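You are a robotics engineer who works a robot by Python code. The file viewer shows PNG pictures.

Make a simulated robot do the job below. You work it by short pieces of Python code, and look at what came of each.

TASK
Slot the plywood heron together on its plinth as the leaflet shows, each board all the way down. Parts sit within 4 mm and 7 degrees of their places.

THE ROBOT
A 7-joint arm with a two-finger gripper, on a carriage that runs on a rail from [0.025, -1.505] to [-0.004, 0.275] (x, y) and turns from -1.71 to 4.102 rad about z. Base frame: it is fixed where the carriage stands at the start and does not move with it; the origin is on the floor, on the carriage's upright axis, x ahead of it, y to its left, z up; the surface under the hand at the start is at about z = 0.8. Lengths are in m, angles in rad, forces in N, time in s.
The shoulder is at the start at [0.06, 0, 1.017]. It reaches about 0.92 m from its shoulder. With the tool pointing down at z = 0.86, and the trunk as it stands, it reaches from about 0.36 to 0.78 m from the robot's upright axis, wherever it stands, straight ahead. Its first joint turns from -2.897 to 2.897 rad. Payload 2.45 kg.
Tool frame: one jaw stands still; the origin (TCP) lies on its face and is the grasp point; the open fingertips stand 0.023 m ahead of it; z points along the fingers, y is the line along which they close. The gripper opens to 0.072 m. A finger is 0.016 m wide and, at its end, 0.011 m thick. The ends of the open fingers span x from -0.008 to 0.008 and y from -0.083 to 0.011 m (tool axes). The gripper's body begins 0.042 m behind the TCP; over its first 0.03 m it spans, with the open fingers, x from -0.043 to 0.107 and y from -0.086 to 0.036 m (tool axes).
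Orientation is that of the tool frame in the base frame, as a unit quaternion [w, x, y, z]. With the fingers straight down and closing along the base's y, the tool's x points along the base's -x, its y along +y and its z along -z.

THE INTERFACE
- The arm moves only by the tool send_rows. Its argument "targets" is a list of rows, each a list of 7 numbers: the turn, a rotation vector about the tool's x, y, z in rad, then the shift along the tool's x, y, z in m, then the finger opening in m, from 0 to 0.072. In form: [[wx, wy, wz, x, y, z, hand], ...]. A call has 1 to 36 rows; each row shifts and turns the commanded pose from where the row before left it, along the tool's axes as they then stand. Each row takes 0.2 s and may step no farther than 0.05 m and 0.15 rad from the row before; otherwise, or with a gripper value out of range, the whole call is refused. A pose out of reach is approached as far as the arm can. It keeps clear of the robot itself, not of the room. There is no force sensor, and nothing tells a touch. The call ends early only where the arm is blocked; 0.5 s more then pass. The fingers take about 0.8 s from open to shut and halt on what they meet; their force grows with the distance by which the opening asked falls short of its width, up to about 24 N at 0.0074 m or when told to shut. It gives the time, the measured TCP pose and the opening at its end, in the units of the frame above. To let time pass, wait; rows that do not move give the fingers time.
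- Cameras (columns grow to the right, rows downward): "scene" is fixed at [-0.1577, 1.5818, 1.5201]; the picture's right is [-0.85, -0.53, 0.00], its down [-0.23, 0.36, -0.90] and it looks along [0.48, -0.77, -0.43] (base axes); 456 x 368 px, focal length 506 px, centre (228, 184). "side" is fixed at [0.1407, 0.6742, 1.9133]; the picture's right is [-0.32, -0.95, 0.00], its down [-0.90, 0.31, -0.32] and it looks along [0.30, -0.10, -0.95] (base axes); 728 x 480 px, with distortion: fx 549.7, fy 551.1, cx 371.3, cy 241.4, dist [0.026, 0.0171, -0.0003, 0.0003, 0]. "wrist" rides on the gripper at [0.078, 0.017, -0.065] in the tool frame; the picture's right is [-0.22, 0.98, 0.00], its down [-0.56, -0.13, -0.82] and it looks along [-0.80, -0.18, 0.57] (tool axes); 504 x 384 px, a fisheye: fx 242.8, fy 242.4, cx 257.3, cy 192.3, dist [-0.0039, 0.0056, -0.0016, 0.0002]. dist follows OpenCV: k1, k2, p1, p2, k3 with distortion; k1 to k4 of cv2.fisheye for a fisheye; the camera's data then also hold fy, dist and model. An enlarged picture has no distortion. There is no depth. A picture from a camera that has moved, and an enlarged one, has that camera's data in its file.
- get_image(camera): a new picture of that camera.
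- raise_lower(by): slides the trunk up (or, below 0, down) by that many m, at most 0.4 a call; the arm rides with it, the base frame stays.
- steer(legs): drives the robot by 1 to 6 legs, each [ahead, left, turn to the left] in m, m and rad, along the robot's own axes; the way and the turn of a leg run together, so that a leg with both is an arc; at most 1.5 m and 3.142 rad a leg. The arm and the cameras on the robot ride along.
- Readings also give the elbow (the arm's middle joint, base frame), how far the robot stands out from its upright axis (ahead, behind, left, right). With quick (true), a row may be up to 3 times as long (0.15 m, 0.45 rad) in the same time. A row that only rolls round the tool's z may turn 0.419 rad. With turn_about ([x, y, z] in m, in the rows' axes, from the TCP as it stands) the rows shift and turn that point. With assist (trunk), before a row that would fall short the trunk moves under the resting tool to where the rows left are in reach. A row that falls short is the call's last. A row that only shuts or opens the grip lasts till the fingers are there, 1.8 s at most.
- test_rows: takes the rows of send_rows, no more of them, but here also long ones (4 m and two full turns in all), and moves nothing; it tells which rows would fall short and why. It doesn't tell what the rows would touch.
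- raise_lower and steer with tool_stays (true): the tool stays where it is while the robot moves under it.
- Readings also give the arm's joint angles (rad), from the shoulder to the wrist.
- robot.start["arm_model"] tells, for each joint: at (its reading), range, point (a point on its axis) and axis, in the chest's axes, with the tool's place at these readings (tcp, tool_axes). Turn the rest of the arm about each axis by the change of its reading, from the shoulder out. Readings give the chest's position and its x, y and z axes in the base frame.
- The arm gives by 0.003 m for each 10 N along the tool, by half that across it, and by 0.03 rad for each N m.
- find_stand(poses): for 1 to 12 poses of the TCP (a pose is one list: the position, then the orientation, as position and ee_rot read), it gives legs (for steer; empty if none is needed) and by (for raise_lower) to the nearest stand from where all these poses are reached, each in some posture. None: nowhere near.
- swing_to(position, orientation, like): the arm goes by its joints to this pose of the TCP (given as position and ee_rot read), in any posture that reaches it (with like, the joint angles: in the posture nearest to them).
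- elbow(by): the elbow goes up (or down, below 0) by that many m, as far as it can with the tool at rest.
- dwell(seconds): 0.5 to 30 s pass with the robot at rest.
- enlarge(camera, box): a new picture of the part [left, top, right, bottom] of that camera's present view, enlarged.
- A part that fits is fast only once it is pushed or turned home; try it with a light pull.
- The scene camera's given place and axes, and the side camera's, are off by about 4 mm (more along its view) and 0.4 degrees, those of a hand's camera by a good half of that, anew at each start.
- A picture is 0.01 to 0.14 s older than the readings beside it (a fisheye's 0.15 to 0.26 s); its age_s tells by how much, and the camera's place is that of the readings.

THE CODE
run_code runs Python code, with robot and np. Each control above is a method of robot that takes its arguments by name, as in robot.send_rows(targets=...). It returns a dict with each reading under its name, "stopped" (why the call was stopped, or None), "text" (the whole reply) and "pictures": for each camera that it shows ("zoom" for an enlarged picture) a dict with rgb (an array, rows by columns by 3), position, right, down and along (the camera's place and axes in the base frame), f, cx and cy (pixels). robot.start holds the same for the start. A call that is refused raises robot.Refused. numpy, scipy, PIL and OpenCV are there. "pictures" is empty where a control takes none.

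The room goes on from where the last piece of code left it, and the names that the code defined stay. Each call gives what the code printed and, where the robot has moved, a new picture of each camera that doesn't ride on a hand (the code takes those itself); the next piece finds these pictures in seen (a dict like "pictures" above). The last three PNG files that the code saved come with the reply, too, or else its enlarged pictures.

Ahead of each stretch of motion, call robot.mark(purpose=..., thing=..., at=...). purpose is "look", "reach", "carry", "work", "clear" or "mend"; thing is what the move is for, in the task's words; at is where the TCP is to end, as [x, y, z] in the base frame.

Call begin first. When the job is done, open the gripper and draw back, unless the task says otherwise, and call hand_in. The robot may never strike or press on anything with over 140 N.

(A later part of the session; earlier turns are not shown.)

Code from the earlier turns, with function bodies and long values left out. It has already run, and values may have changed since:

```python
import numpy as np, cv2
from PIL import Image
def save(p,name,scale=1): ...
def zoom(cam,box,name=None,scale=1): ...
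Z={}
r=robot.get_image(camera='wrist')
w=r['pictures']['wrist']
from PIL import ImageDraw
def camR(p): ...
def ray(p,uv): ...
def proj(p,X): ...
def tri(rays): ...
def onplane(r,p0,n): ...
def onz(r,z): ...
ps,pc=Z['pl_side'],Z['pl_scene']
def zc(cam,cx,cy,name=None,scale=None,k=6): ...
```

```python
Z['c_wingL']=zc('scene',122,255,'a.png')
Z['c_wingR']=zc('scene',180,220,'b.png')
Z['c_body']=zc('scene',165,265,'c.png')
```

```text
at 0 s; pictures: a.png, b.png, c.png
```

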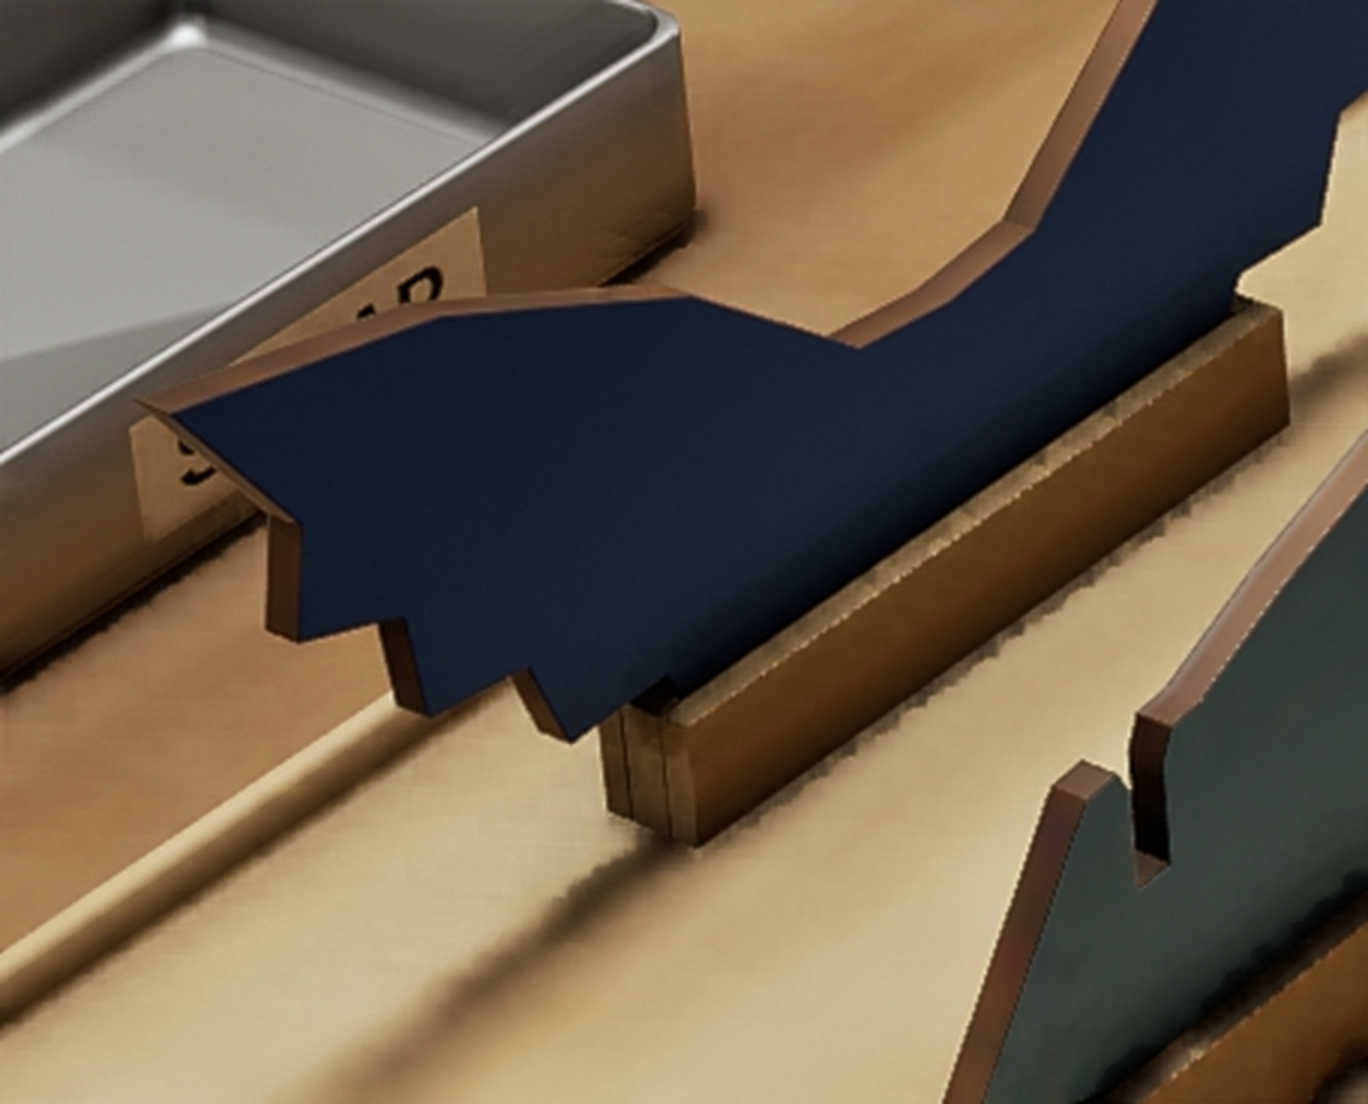

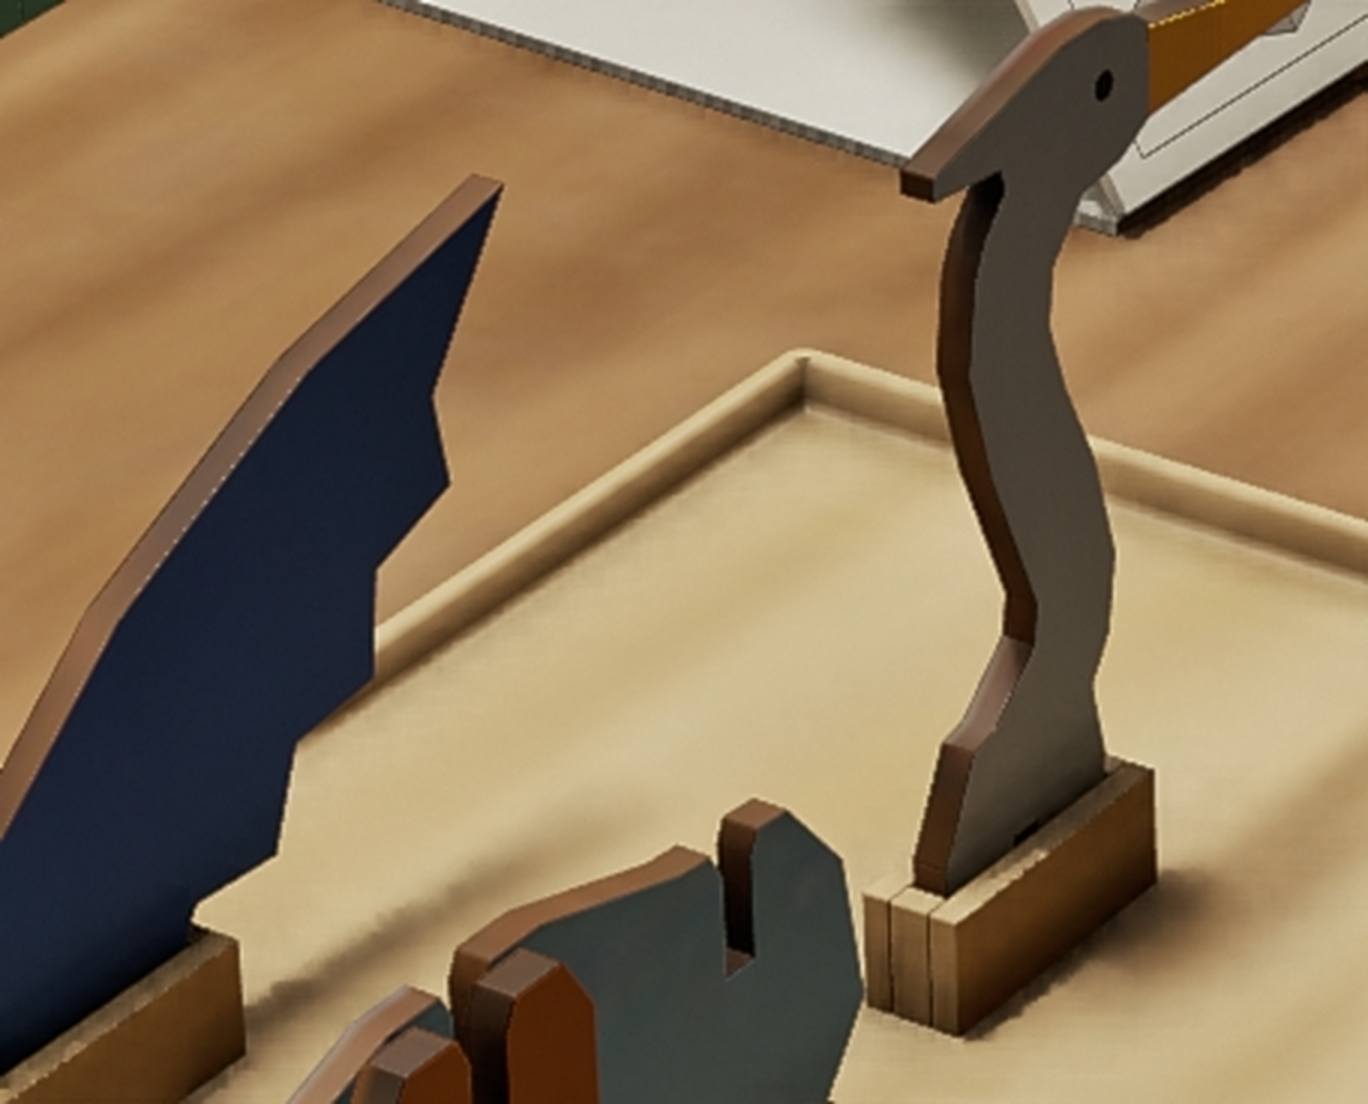

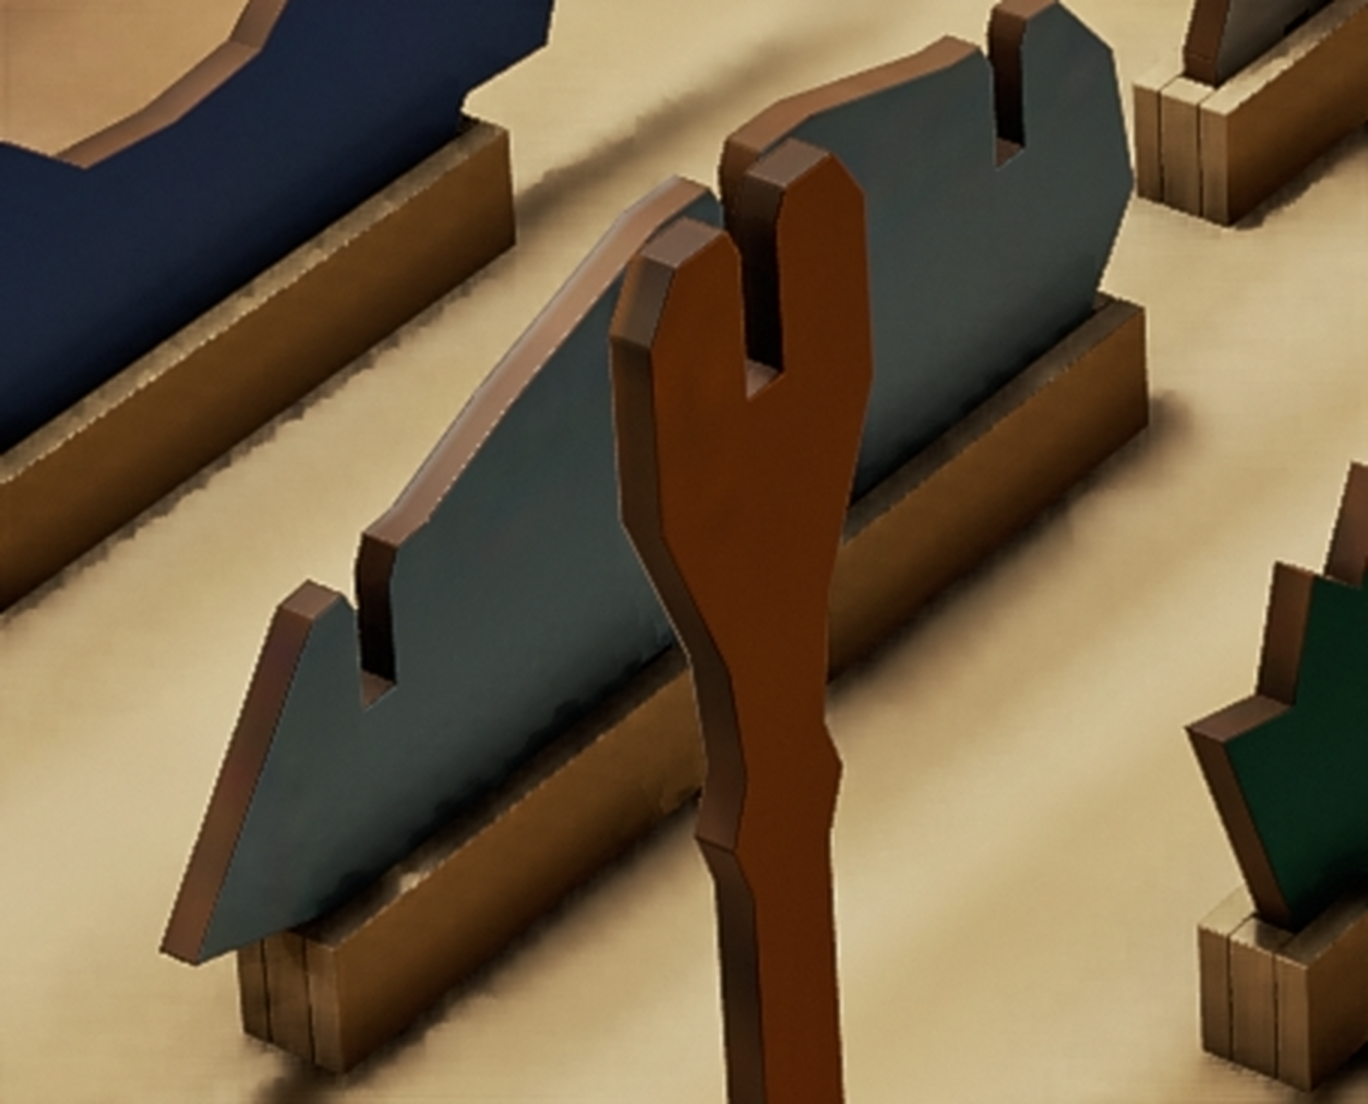

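```python
Z['c_legBlow']=zc('scene',185,305,'a.png')
Z['c_tb']=zc('scene',218,262,'b.png')
Z['c_legAlow']=zc('scene',250,225,'c.png')
```

```text
at 0 s; pictures: a.png, b.png, c.png
```

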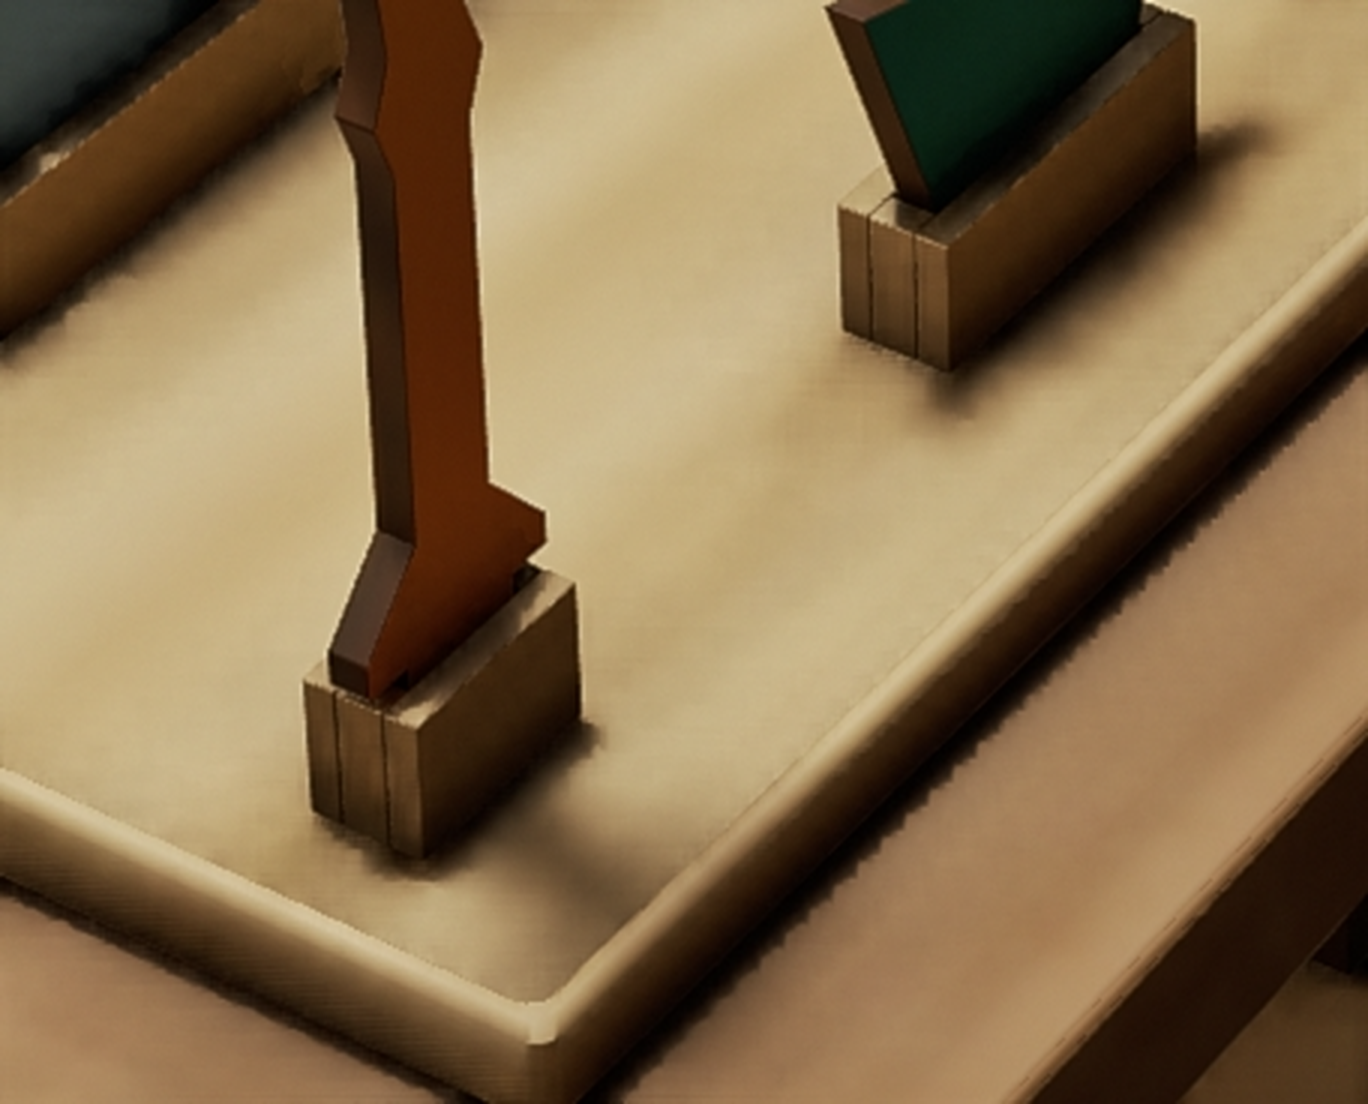

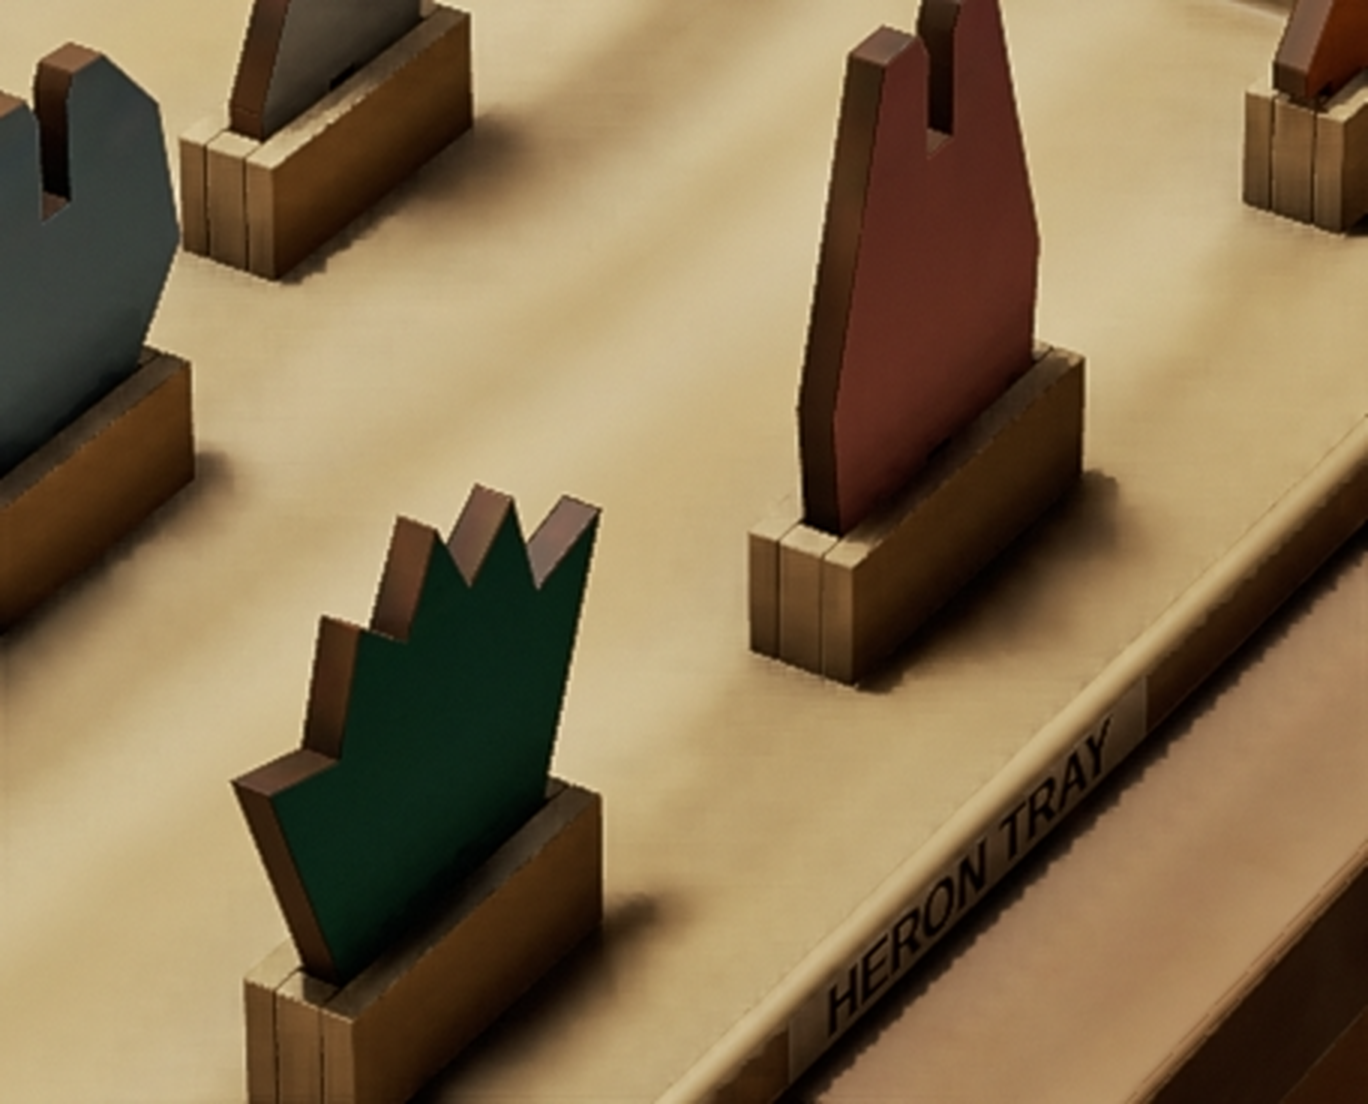

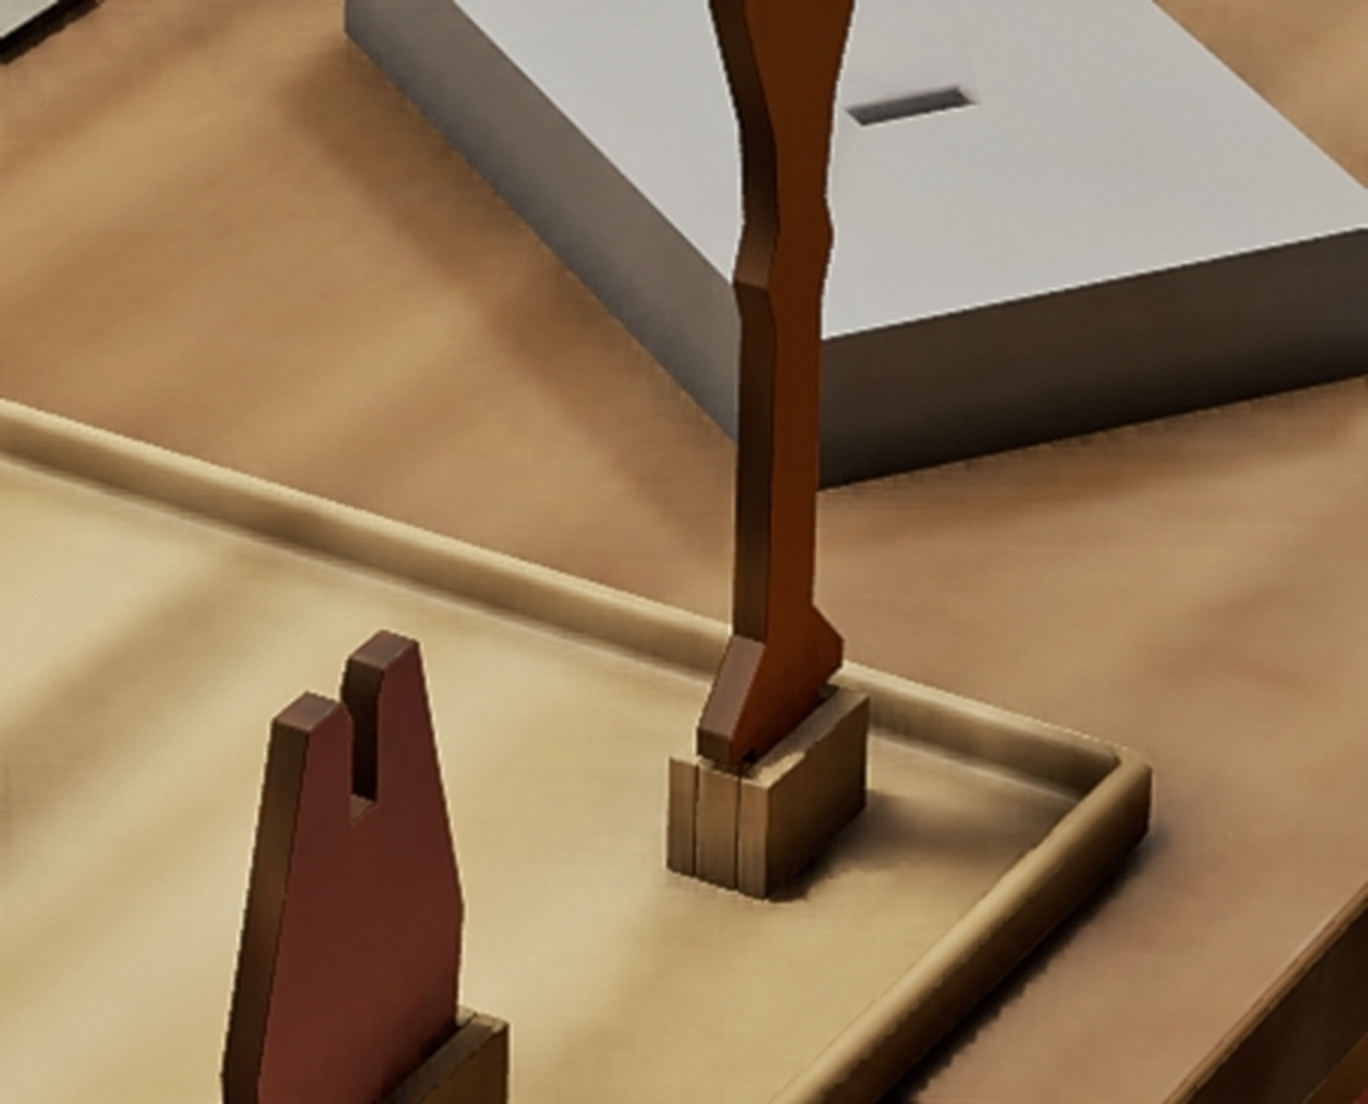

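```python
SC={k:(2 if k.startswith('s_') else 3) for k in Z}; SC['pl_side']=1.5; SC['pl_scene']=2.4
obs={
'wLf':[('s_wingL',229,602),('c_wingL',172,413)],
'wLb':[('s_wingL',221,571),('c_wingL',136,401)],
'wnL':[('s_wingL',1025,493),('c_wingL',861,349)],
'wnR':[('s_wingL',1226,429),('c_wingL',1033,234)],
'wRf':[('s_wingR',665,155),('c_wingR',503,184)],
'wRb':[('s_wingR',657,124),('c_wingR',473,175)],
'wf1L':[('s_wingL',410,659),('c_wingL',301,641)],
'wf2L':[('s_wingL',567,666),('c_wingL',431,717)],
'wf3L':[('s_wingL',730,657),('c_wingL',572,743)],
'wf1R':[('s_wingR',603,283),('c_wingR',450,484)],
'wf2R':[('s_wingR',509,368),('c_wingR',374,680)],
'wf3R':[('s_wingR',394,446),('c_wingR',277,854)],
'btip':[('s_body',163,624),('c_body',198,965)],
'btsL':[('s_body',328,534),('c_body',366,710)],
'btsR':[('s_body',363,523),('c_body',397,685)],
'bfsL':[('s_body',1088,270),('c_body',998,169)],
'bfsR':[('s_body',1123,259),('c_body',1024,149)],
'bnose':[('s_body',1278,246),('c_body',1133,188)],
'heye':[('s_wingR',998,497),('c_wingR',1104,85)],
'hcrest':[('s_wingR',745,570),('c_wingR',935,180)],
'tL':[('s_tb',161,683),('c_tb',272,796)],
'tR':[('s_tb',600,537),('c_tb',600,508)],
'tM':[('s_tb',359,589),('c_tb',436,528)],
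'rL':[('s_tb',992,358),('c_legAlow',309,730)],
'rR':[('s_tb',1156,303),('c_legAlow',417,641)],
'rsL':[('s_tb',1070,364),('c_legAlow',352,824)],
'rsR':[('s_tb',1103,351),('c_legAlow',376,800)],
'AsL':[('s_legA',942,284),('pl_scene',498,277)],
'AsR':[('s_legA',979,273),('pl_scene',516,262)],
'AL':[('s_legA',875,263),('pl_scene',467,183)],
'AR':[('s_legA',1049,205),('pl_scene',546,124)],
'AfR':[('s_legA',1032,460),('c_legAlow',843,668)],
'AfL':[('s_legA',845,522),('c_legAlow',731,765)],
'BsL':[('s_legB',222,459),('c_body',748,401)],
'BsR':[('s_legB',263,447),('c_body',783,372)],
'BL':[('s_legB',99,455),('c_body',676,267)],
'BR':[('s_legB',290,394),('c_body',832,153)],
'BfL':[('s_legB',391,618),('c_legBlow',370,699)],
'p1':[('pl_side',429,47),('pl_scene',133,257)],
'p2':[('pl_side',777,138),('pl_scene',583,175)],
'p3':[('pl_side',647,677),('pl_scene',975,522)],
}
P={}
for k,o in obs.items():
    X,e=tri([ray(Z[n],np.array([u,v])/SC[n]) for n,u,v in o]); P[k]=X
    print(k,X,round(e[0]*1000,2))
```

```text
wLf [0.6072 0.9225 0.9047] 0.98
wLb [0.6131 0.9227 0.9045] 1.11
wnL [0.6074 0.8019 0.8498] 0.68
wnR [0.6075 0.766  0.8497] 0.57
wRf [0.6067 0.6457 0.9049] 0.52
wRb [0.6126 0.6453 0.9046] 0.5
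wf1L [0.6073 0.9064 0.8615] 1.08
wf2L [0.6075 0.8862 0.8381] 0.99
wf3L [0.6076 0.8623 0.82  ] 0.89
wf1R [0.607  0.6615 0.8616] 0.47
wf2R [0.6073 0.6815 0.8378] 0.35
wf3R [0.6075 0.7053 0.8199] 0.53
btip [0.502  0.9031 0.8223] 0.76
btsL [0.5019 0.8694 0.8405] 0.55
btsR [0.5018 0.8633 0.8407] 0.58
bfsL [0.5017 0.7355 0.8497] 0.29
bfsR [0.5017 0.7294 0.8497] 0.34
bnose [0.5019 0.7046 0.83  ] 0.29
heye [0.5206 0.6134 0.9303] 0.35
hcrest [0.5208 0.6553 0.933 ] 0.35
tL [0.3958 0.8308 0.8525] 0.29
tR [0.3958 0.757  0.8529] 0.37
tM [0.3957 0.7943 0.8712] 0.33
rL [0.3955 0.6874 0.8844] 0.22
rR [0.3954 0.6599 0.8845] 0.04
rsL [0.3956 0.676  0.8636] 0.25
rsR [0.3956 0.6702 0.8645] 0.06
AsL [0.3947 0.5561 0.9523] 0.07
AsR [0.3943 0.5503 0.9529] 0.1
AL [0.3951 0.5673 0.9751] 0.13
AR [0.3947 0.5399 0.9759] 0.18
AfR [0.3957 0.5354 0.8173] 0.22
AfL [0.3957 0.5694 0.8179] 0.11
BsL [0.3957 0.9179 0.9516] 0.68
BsR [0.3955 0.9118 0.9521] 0.75
BL [0.3959 0.9285 0.975 ] 0.76
BR [0.3956 0.9008 0.975 ] 0.79
BfL [0.3964 0.9314 0.8174] 0.64
p1 [0.5984 0.3484 0.8186] 0.34
p2 [0.5346 0.258  0.8183] 0.43
p3 [0.3867 0.3621 0.8179] 0.26
at 0 s; pictures: none, as the robot has not moved
```

```python
def rectify(pics,o,ex,ey,xr,yr,res=0.0001,grid=0.01,name=None,label=True):
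    # plane image: columns along ex, rows along -ey
    o=np.array(o,float);ex=np.array(ex,float);ey=np.array(ey,float)
    xs=np.arange(xr[0],xr[1],res)+res/2; ys=np.arange(yr[1],yr[0],-res)-res/2
    XX,YY=np.meshgrid(xs,ys); X=o+XX[...,None]*ex+YY[...,None]*ey
    out=np.zeros(XX.shape+(3,),np.uint8)
    for p in pics:
        uv=proj(p,X.reshape(-1,3)).reshape(XX.shape+(2,)).astype(np.float32)-0.5
        H,W=p['rgb'].shape[:2]
        m=(uv[...,0]>0)&(uv[...,0]<W-1)&(uv[...,1]>0)&(uv[...,1]<H-1)
        im=cv2.remap(np.ascontiguousarray(p['rgb']).astype(np.uint8),uv[...,0],uv[...,1],cv2.INTER_CUBIC)
        out[m]=im[m]
    out=(255*(out/255.)**0.65).astype(np.uint8)
    im=Image.fromarray(out); d=ImageDraw.Draw(im,'RGBA')
    if grid:
        for x in np.arange(np.ceil(xr[0]/grid)*grid,xr[1],grid):
            c=(x-xr[0])/res; d.line([(c,0),(c,im.height)],fill=(0,255,255,70)); 
            if label:d.text((c+2,2),'%g'%round(x*1000,1),fill=(255,0,0,255))
        for y in np.arange(np.ceil(yr[0]/grid)*grid,yr[1],grid):
            c=(yr[1]-y)/res; d.line([(0,c),(im.width,c)],fill=(0,255,255,70)); 
            if label:d.text((2,c+2),'%g'%round(y*1000,1),fill=(255,0,0,255))
    if name: im.save(name)
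    return im
def hcat(ims,name=None):
    W=sum(i.width for i in ims)+6*(len(ims)-1);H=max(i.height for i in ims);o=Image.new('RGB',(W,H),'white');x=0
    for i in ims:o.paste(i,(x,0));x+=i.width+6
    if name:o.save(name)
    return o
def vcat(ims,name=None):
    H=sum(i.height for i in ims)+6*(len(ims)-1);W=max(i.width for i in ims);o=Image.new('RGB',(W,H),'white');y=0
    for i in ims:o.paste(i,(0,y));y+=i.height+6
    if name:o.save(name)
    return o
Z['c_head']=zc('scene',200,205)
cs=[Z[k] for k in Z if k.startswith('c_')]+[Z['pl_scene']]
ss=[Z[k] for k in Z if k.startswith('s_')]
EY=[0,-1,0];EZ=[0,0,1]
vcat([rectify(cs,[.6073,.784,0],EY,EZ,(-.15,.15),(.785,.915),res=0.0002),rectify(cs,[.5018,.8,0],EY,EZ,(-.15,.15),(.785,.895),res=0.0002)],'a.png')
hcat([rectify(cs,[.3956,.915,0],EY,EZ,(-.03,.03),(.785,.985),res=0.0002),rectify(cs,[.395,.553,0],EY,EZ,(-.03,.03),(.785,.985),res=0.0002),rectify(cs,[.5207,.63,0],EY,EZ,(-.04,.09),(.785,.985),res=0.0002)],'b.png')
hcat([rectify(cs,[.3958,.794,0],EY,EZ,(-.045,.045),(.785,.895),res=0.000125),rectify(cs,[.3955,.6735,0],EY,EZ,(-.04,.04),(.785,.895),res=0.000125)],'c.png')
```

```text
at 0 s; pictures: a.png, b.png, c.png
```

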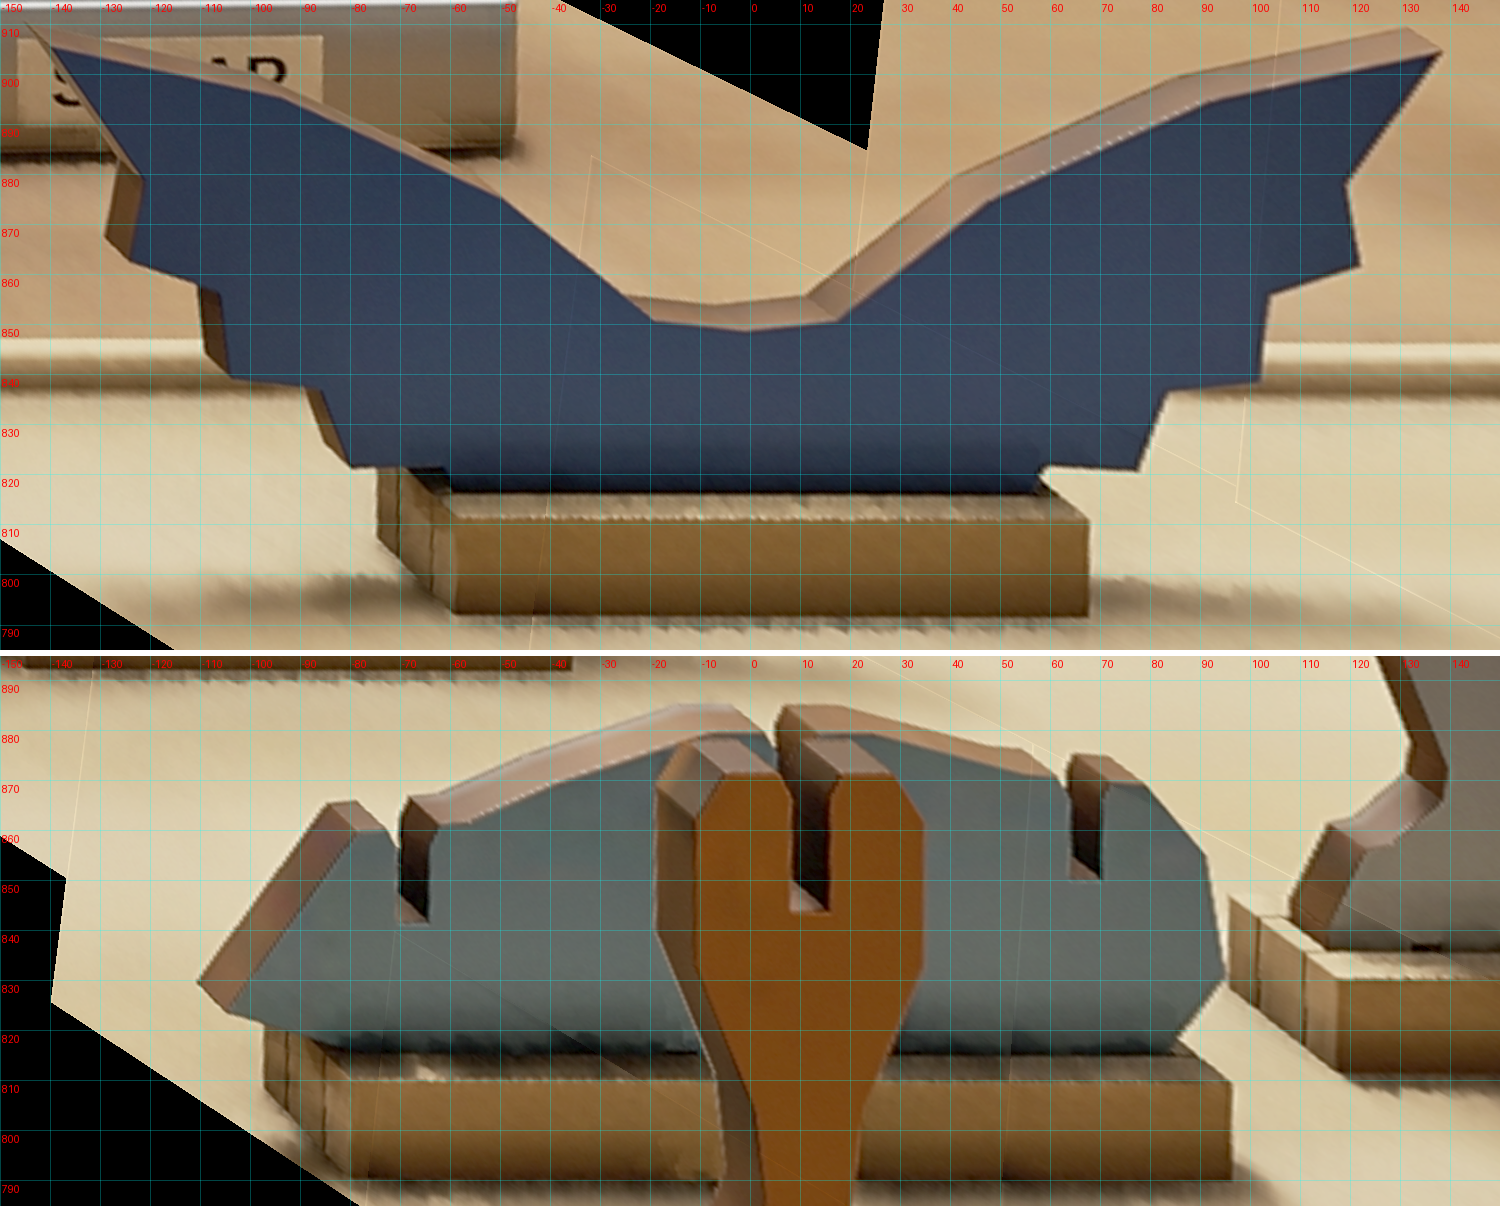

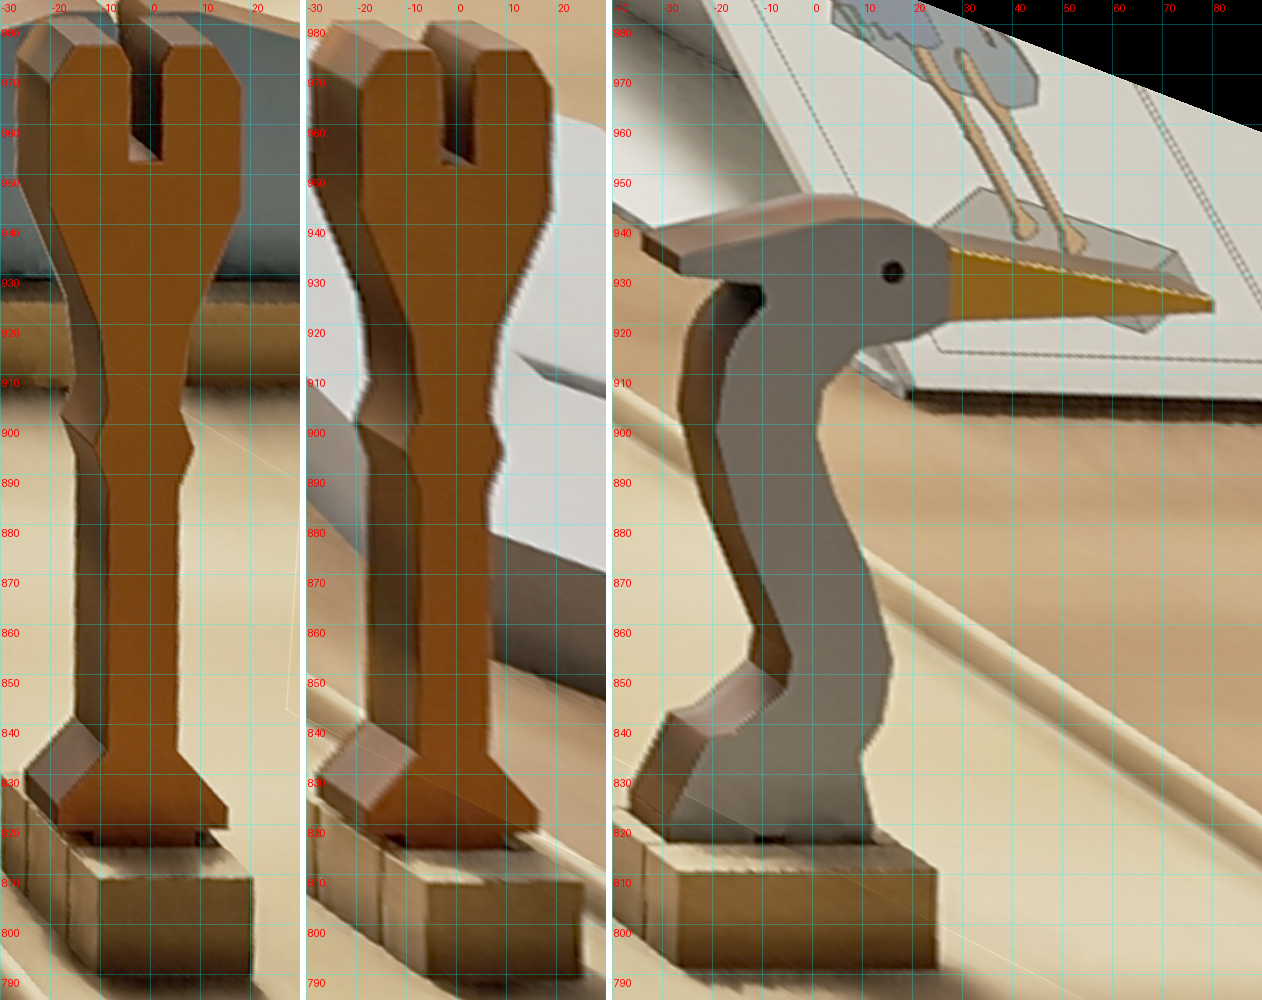

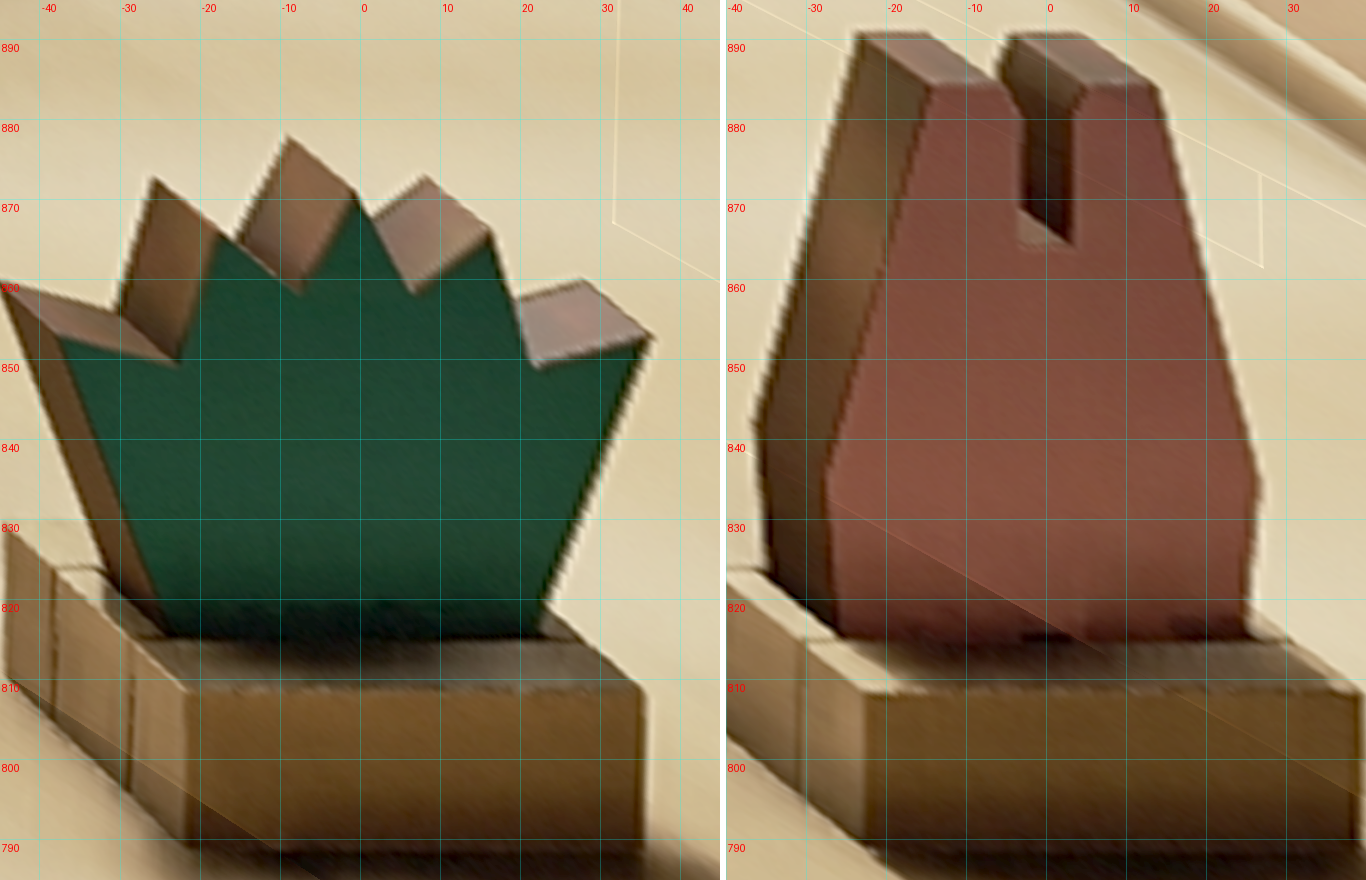

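```python
Z['s_pl']=zc('side',458,210,k=6); SC['s_pl']=2
c=[onz(ray(ps,np.array(a)/1.5),0.8183) for a in [(429,47),(777,138),(647,677),(283,577)]]
c=np.array(c);print(c, np.linalg.norm(c-np.roll(c,1,0),axis=1))
PC=c.mean(0); ax=(c[0]+c[1]-c[2]-c[3]);ax/=np.linalg.norm(ax);print(PC,ax,np.degrees(np.arctan2(ax[1],ax[0])))
ay=np.cross([0,0,1],ax)
a=rectify([Z['s_pl']],PC,ax,ay,(-.04,.04),(-.02,.02),res=0.00006,grid=0.005)
b=rectify(ss,[.5018,.8,0],EY,EZ,(-.11,.10),(.795,.895),res=0.00015)
vcat([a,b],'a.png')
r=robot.enlarge(camera='wrist',box=[275,15,385,128]); Z['w0_pl']=r['pictures']['zoom']; SC['w0_pl']=2; save(Z['w0_pl'],'b.png',2); print({a:b for a,b in Z['w0_pl'].items() if a!='rgb'})
r=robot.enlarge(camera='wrist',box=[400,15,504,140]); Z['w0_tr']=r['pictures']['zoom']; SC['w0_tr']=2; save(Z['w0_tr'],'c.png',2); print({a:b for a,b in Z['w0_tr'].items() if a!='rgb'})
```

```text
[[0.5988 0.3484 0.8183]
 [0.535  0.2581 0.8183]
 [0.3869 0.3623 0.8183]
 [0.4507 0.4528 0.8183]] [0.1812 0.1106 0.1811 0.1108]
[0.4929 0.3554 0.8183] [ 0.8177 -0.5757  0.    ] -35.14858838585372
{'position': array([0.248 , 0.2728, 1.2269]), 'right': array([ 0.2173,  0.9761, -0.0005]), 'down': array([ 0.5608, -0.1244,  0.8185]), 'along': array([ 0.7989, -0.1781, -0.5744]), 'f': 669.1, 'cx': -19.9, 'cy': 686.1, 'age_s': 0.223}
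{'position': array([0.248 , 0.2728, 1.2269]), 'right': array([ 0.2173,  0.9761, -0.0005]), 'down': array([ 0.5608, -0.1244,  0.8185]), 'along': array([ 0.7989, -0.1781, -0.5744]), 'f': 265.9, 'cx': -66.5, 'cy': 570.1, 'age_s': 0.223}
at 0 s; pictures: a.png, b.png, c.png
```

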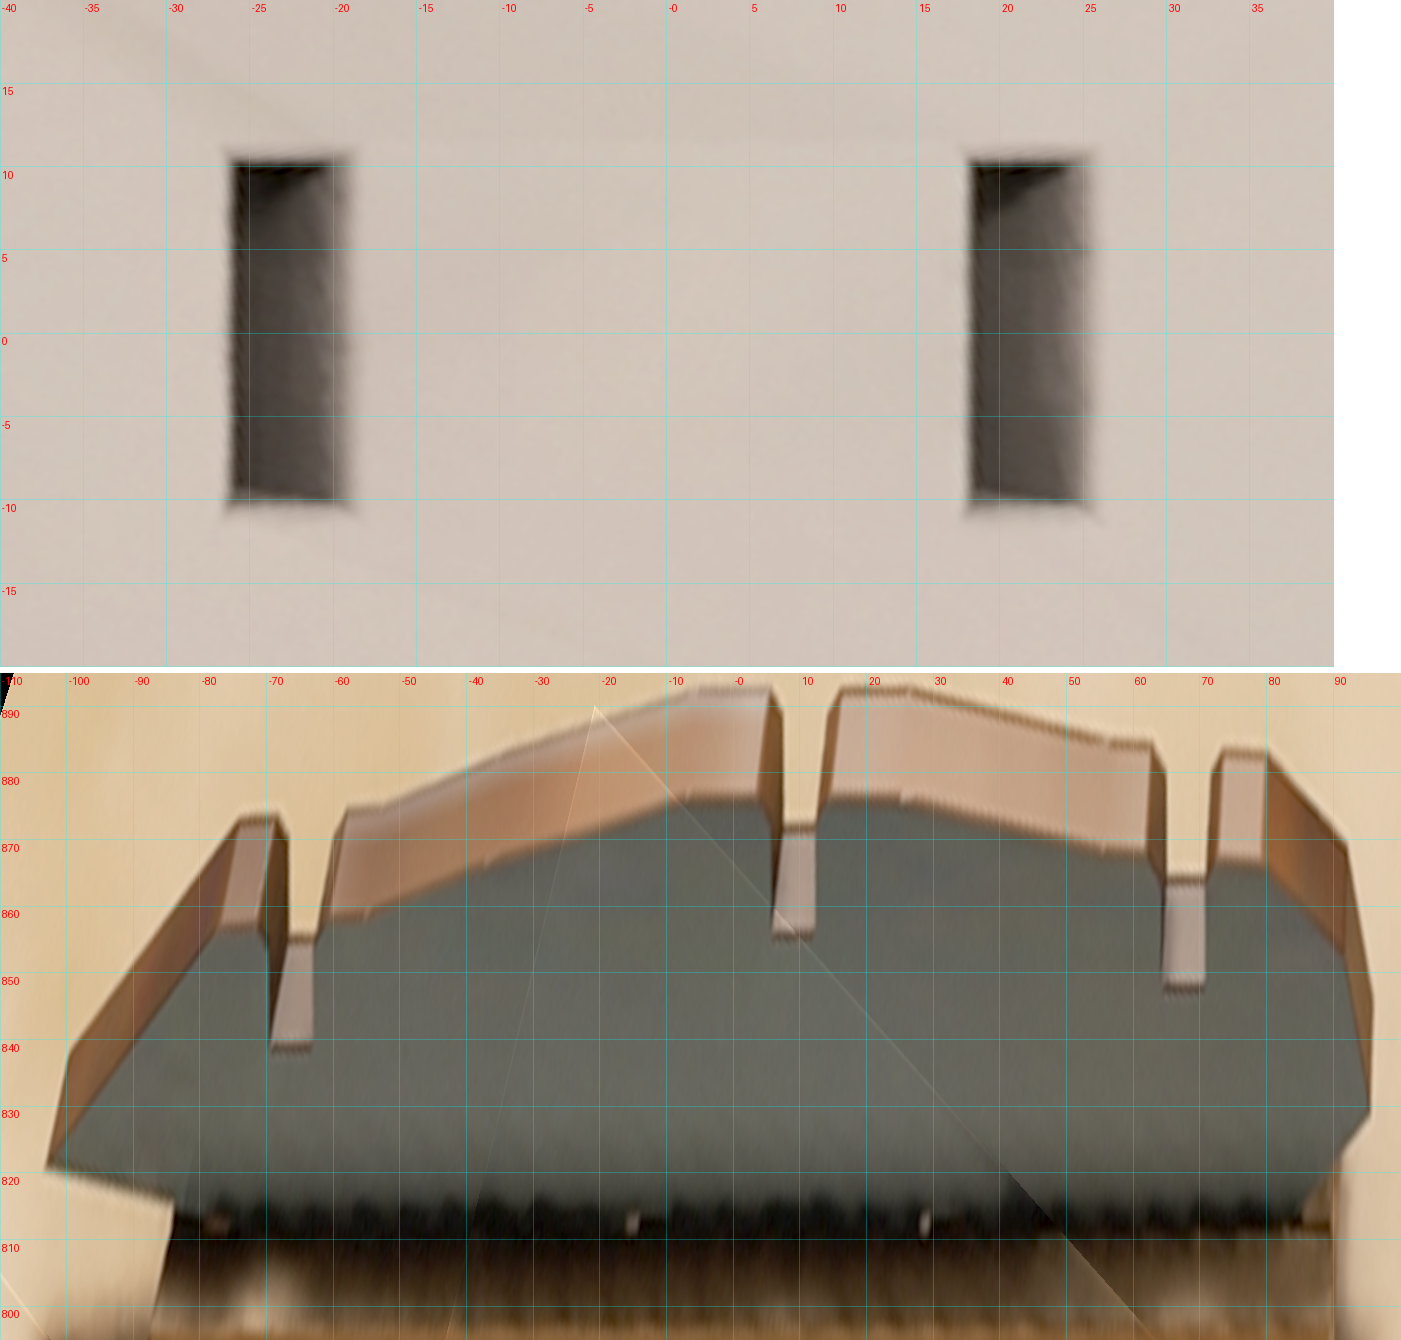

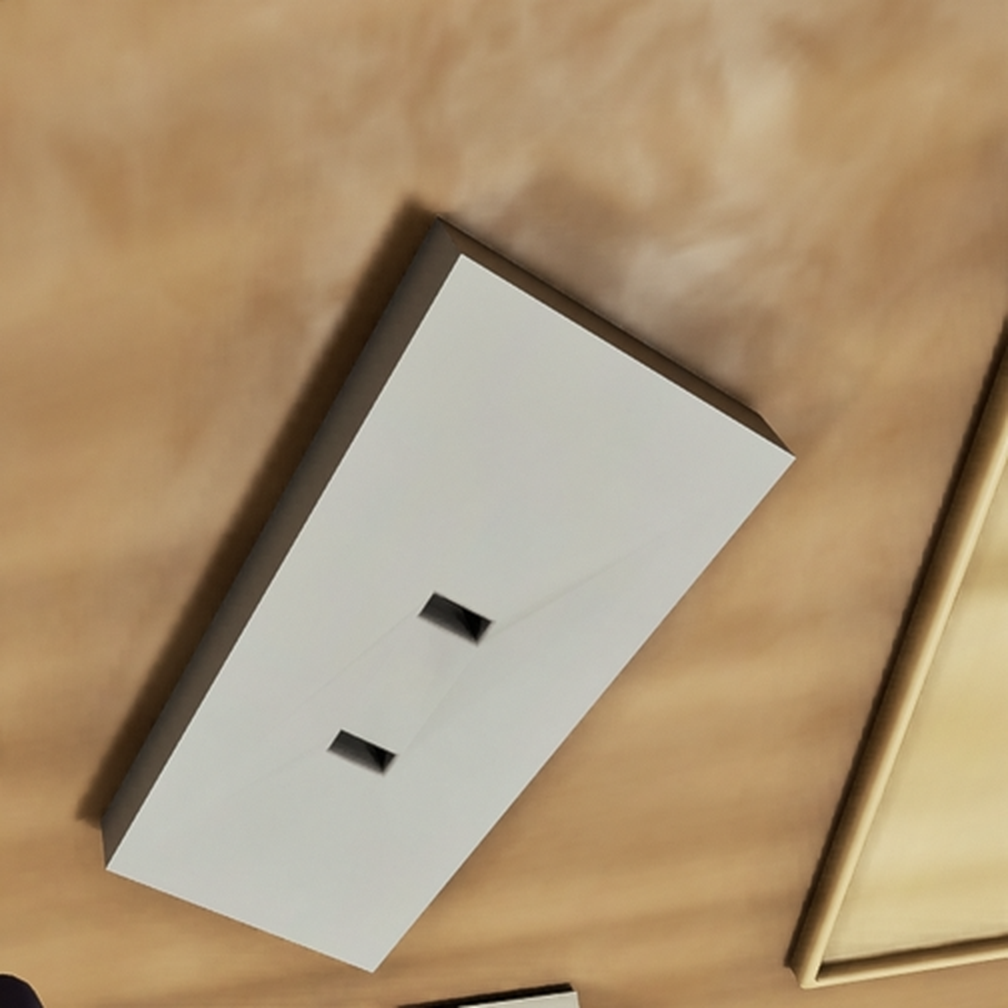

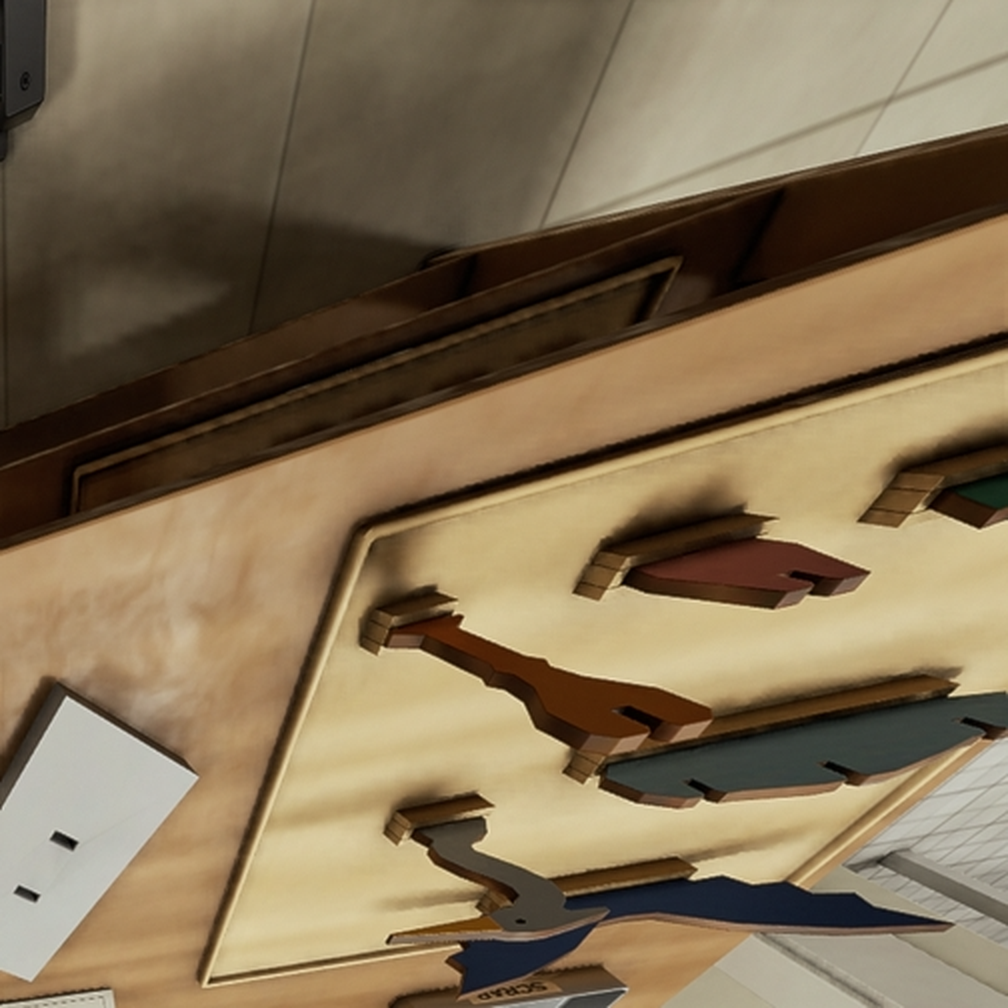

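```python
Z['s_g0']=zc('side',610,205,'a.png'); SC['s_g0']=2
Z['c_g0']=zc('scene',335,72,'b.png'); SC['c_g0']=3
r=robot.enlarge(camera='wrist',box=[60,100,310,290]); Z['w0_g']=r['pictures']['zoom']; SC['w0_g']=3; save(Z['w0_g'],'c.png',3); print({a:b for a,b in Z['w0_g'].items() if a!='rgb'})
print(r['text']); print(r.keys())
```

```text
{'position': array([0.248 , 0.2728, 1.2269]), 'right': array([ 0.2173,  0.9761, -0.0005]), 'down': array([ 0.5608, -0.1244,  0.8185]), 'along': array([ 0.7989, -0.1781, -0.5744]), 'f': 365.3, 'cx': 418.4, 'cy': 245.1, 'age_s': 0.223}
1.50 times; it has an f, cx and cy of its own
dict_keys(['stopped', 'text', '1.50 times; it has an f, cx and cy of its own', 'pictures'])
at 0 s; pictures: a.png, b.png, c.png
```

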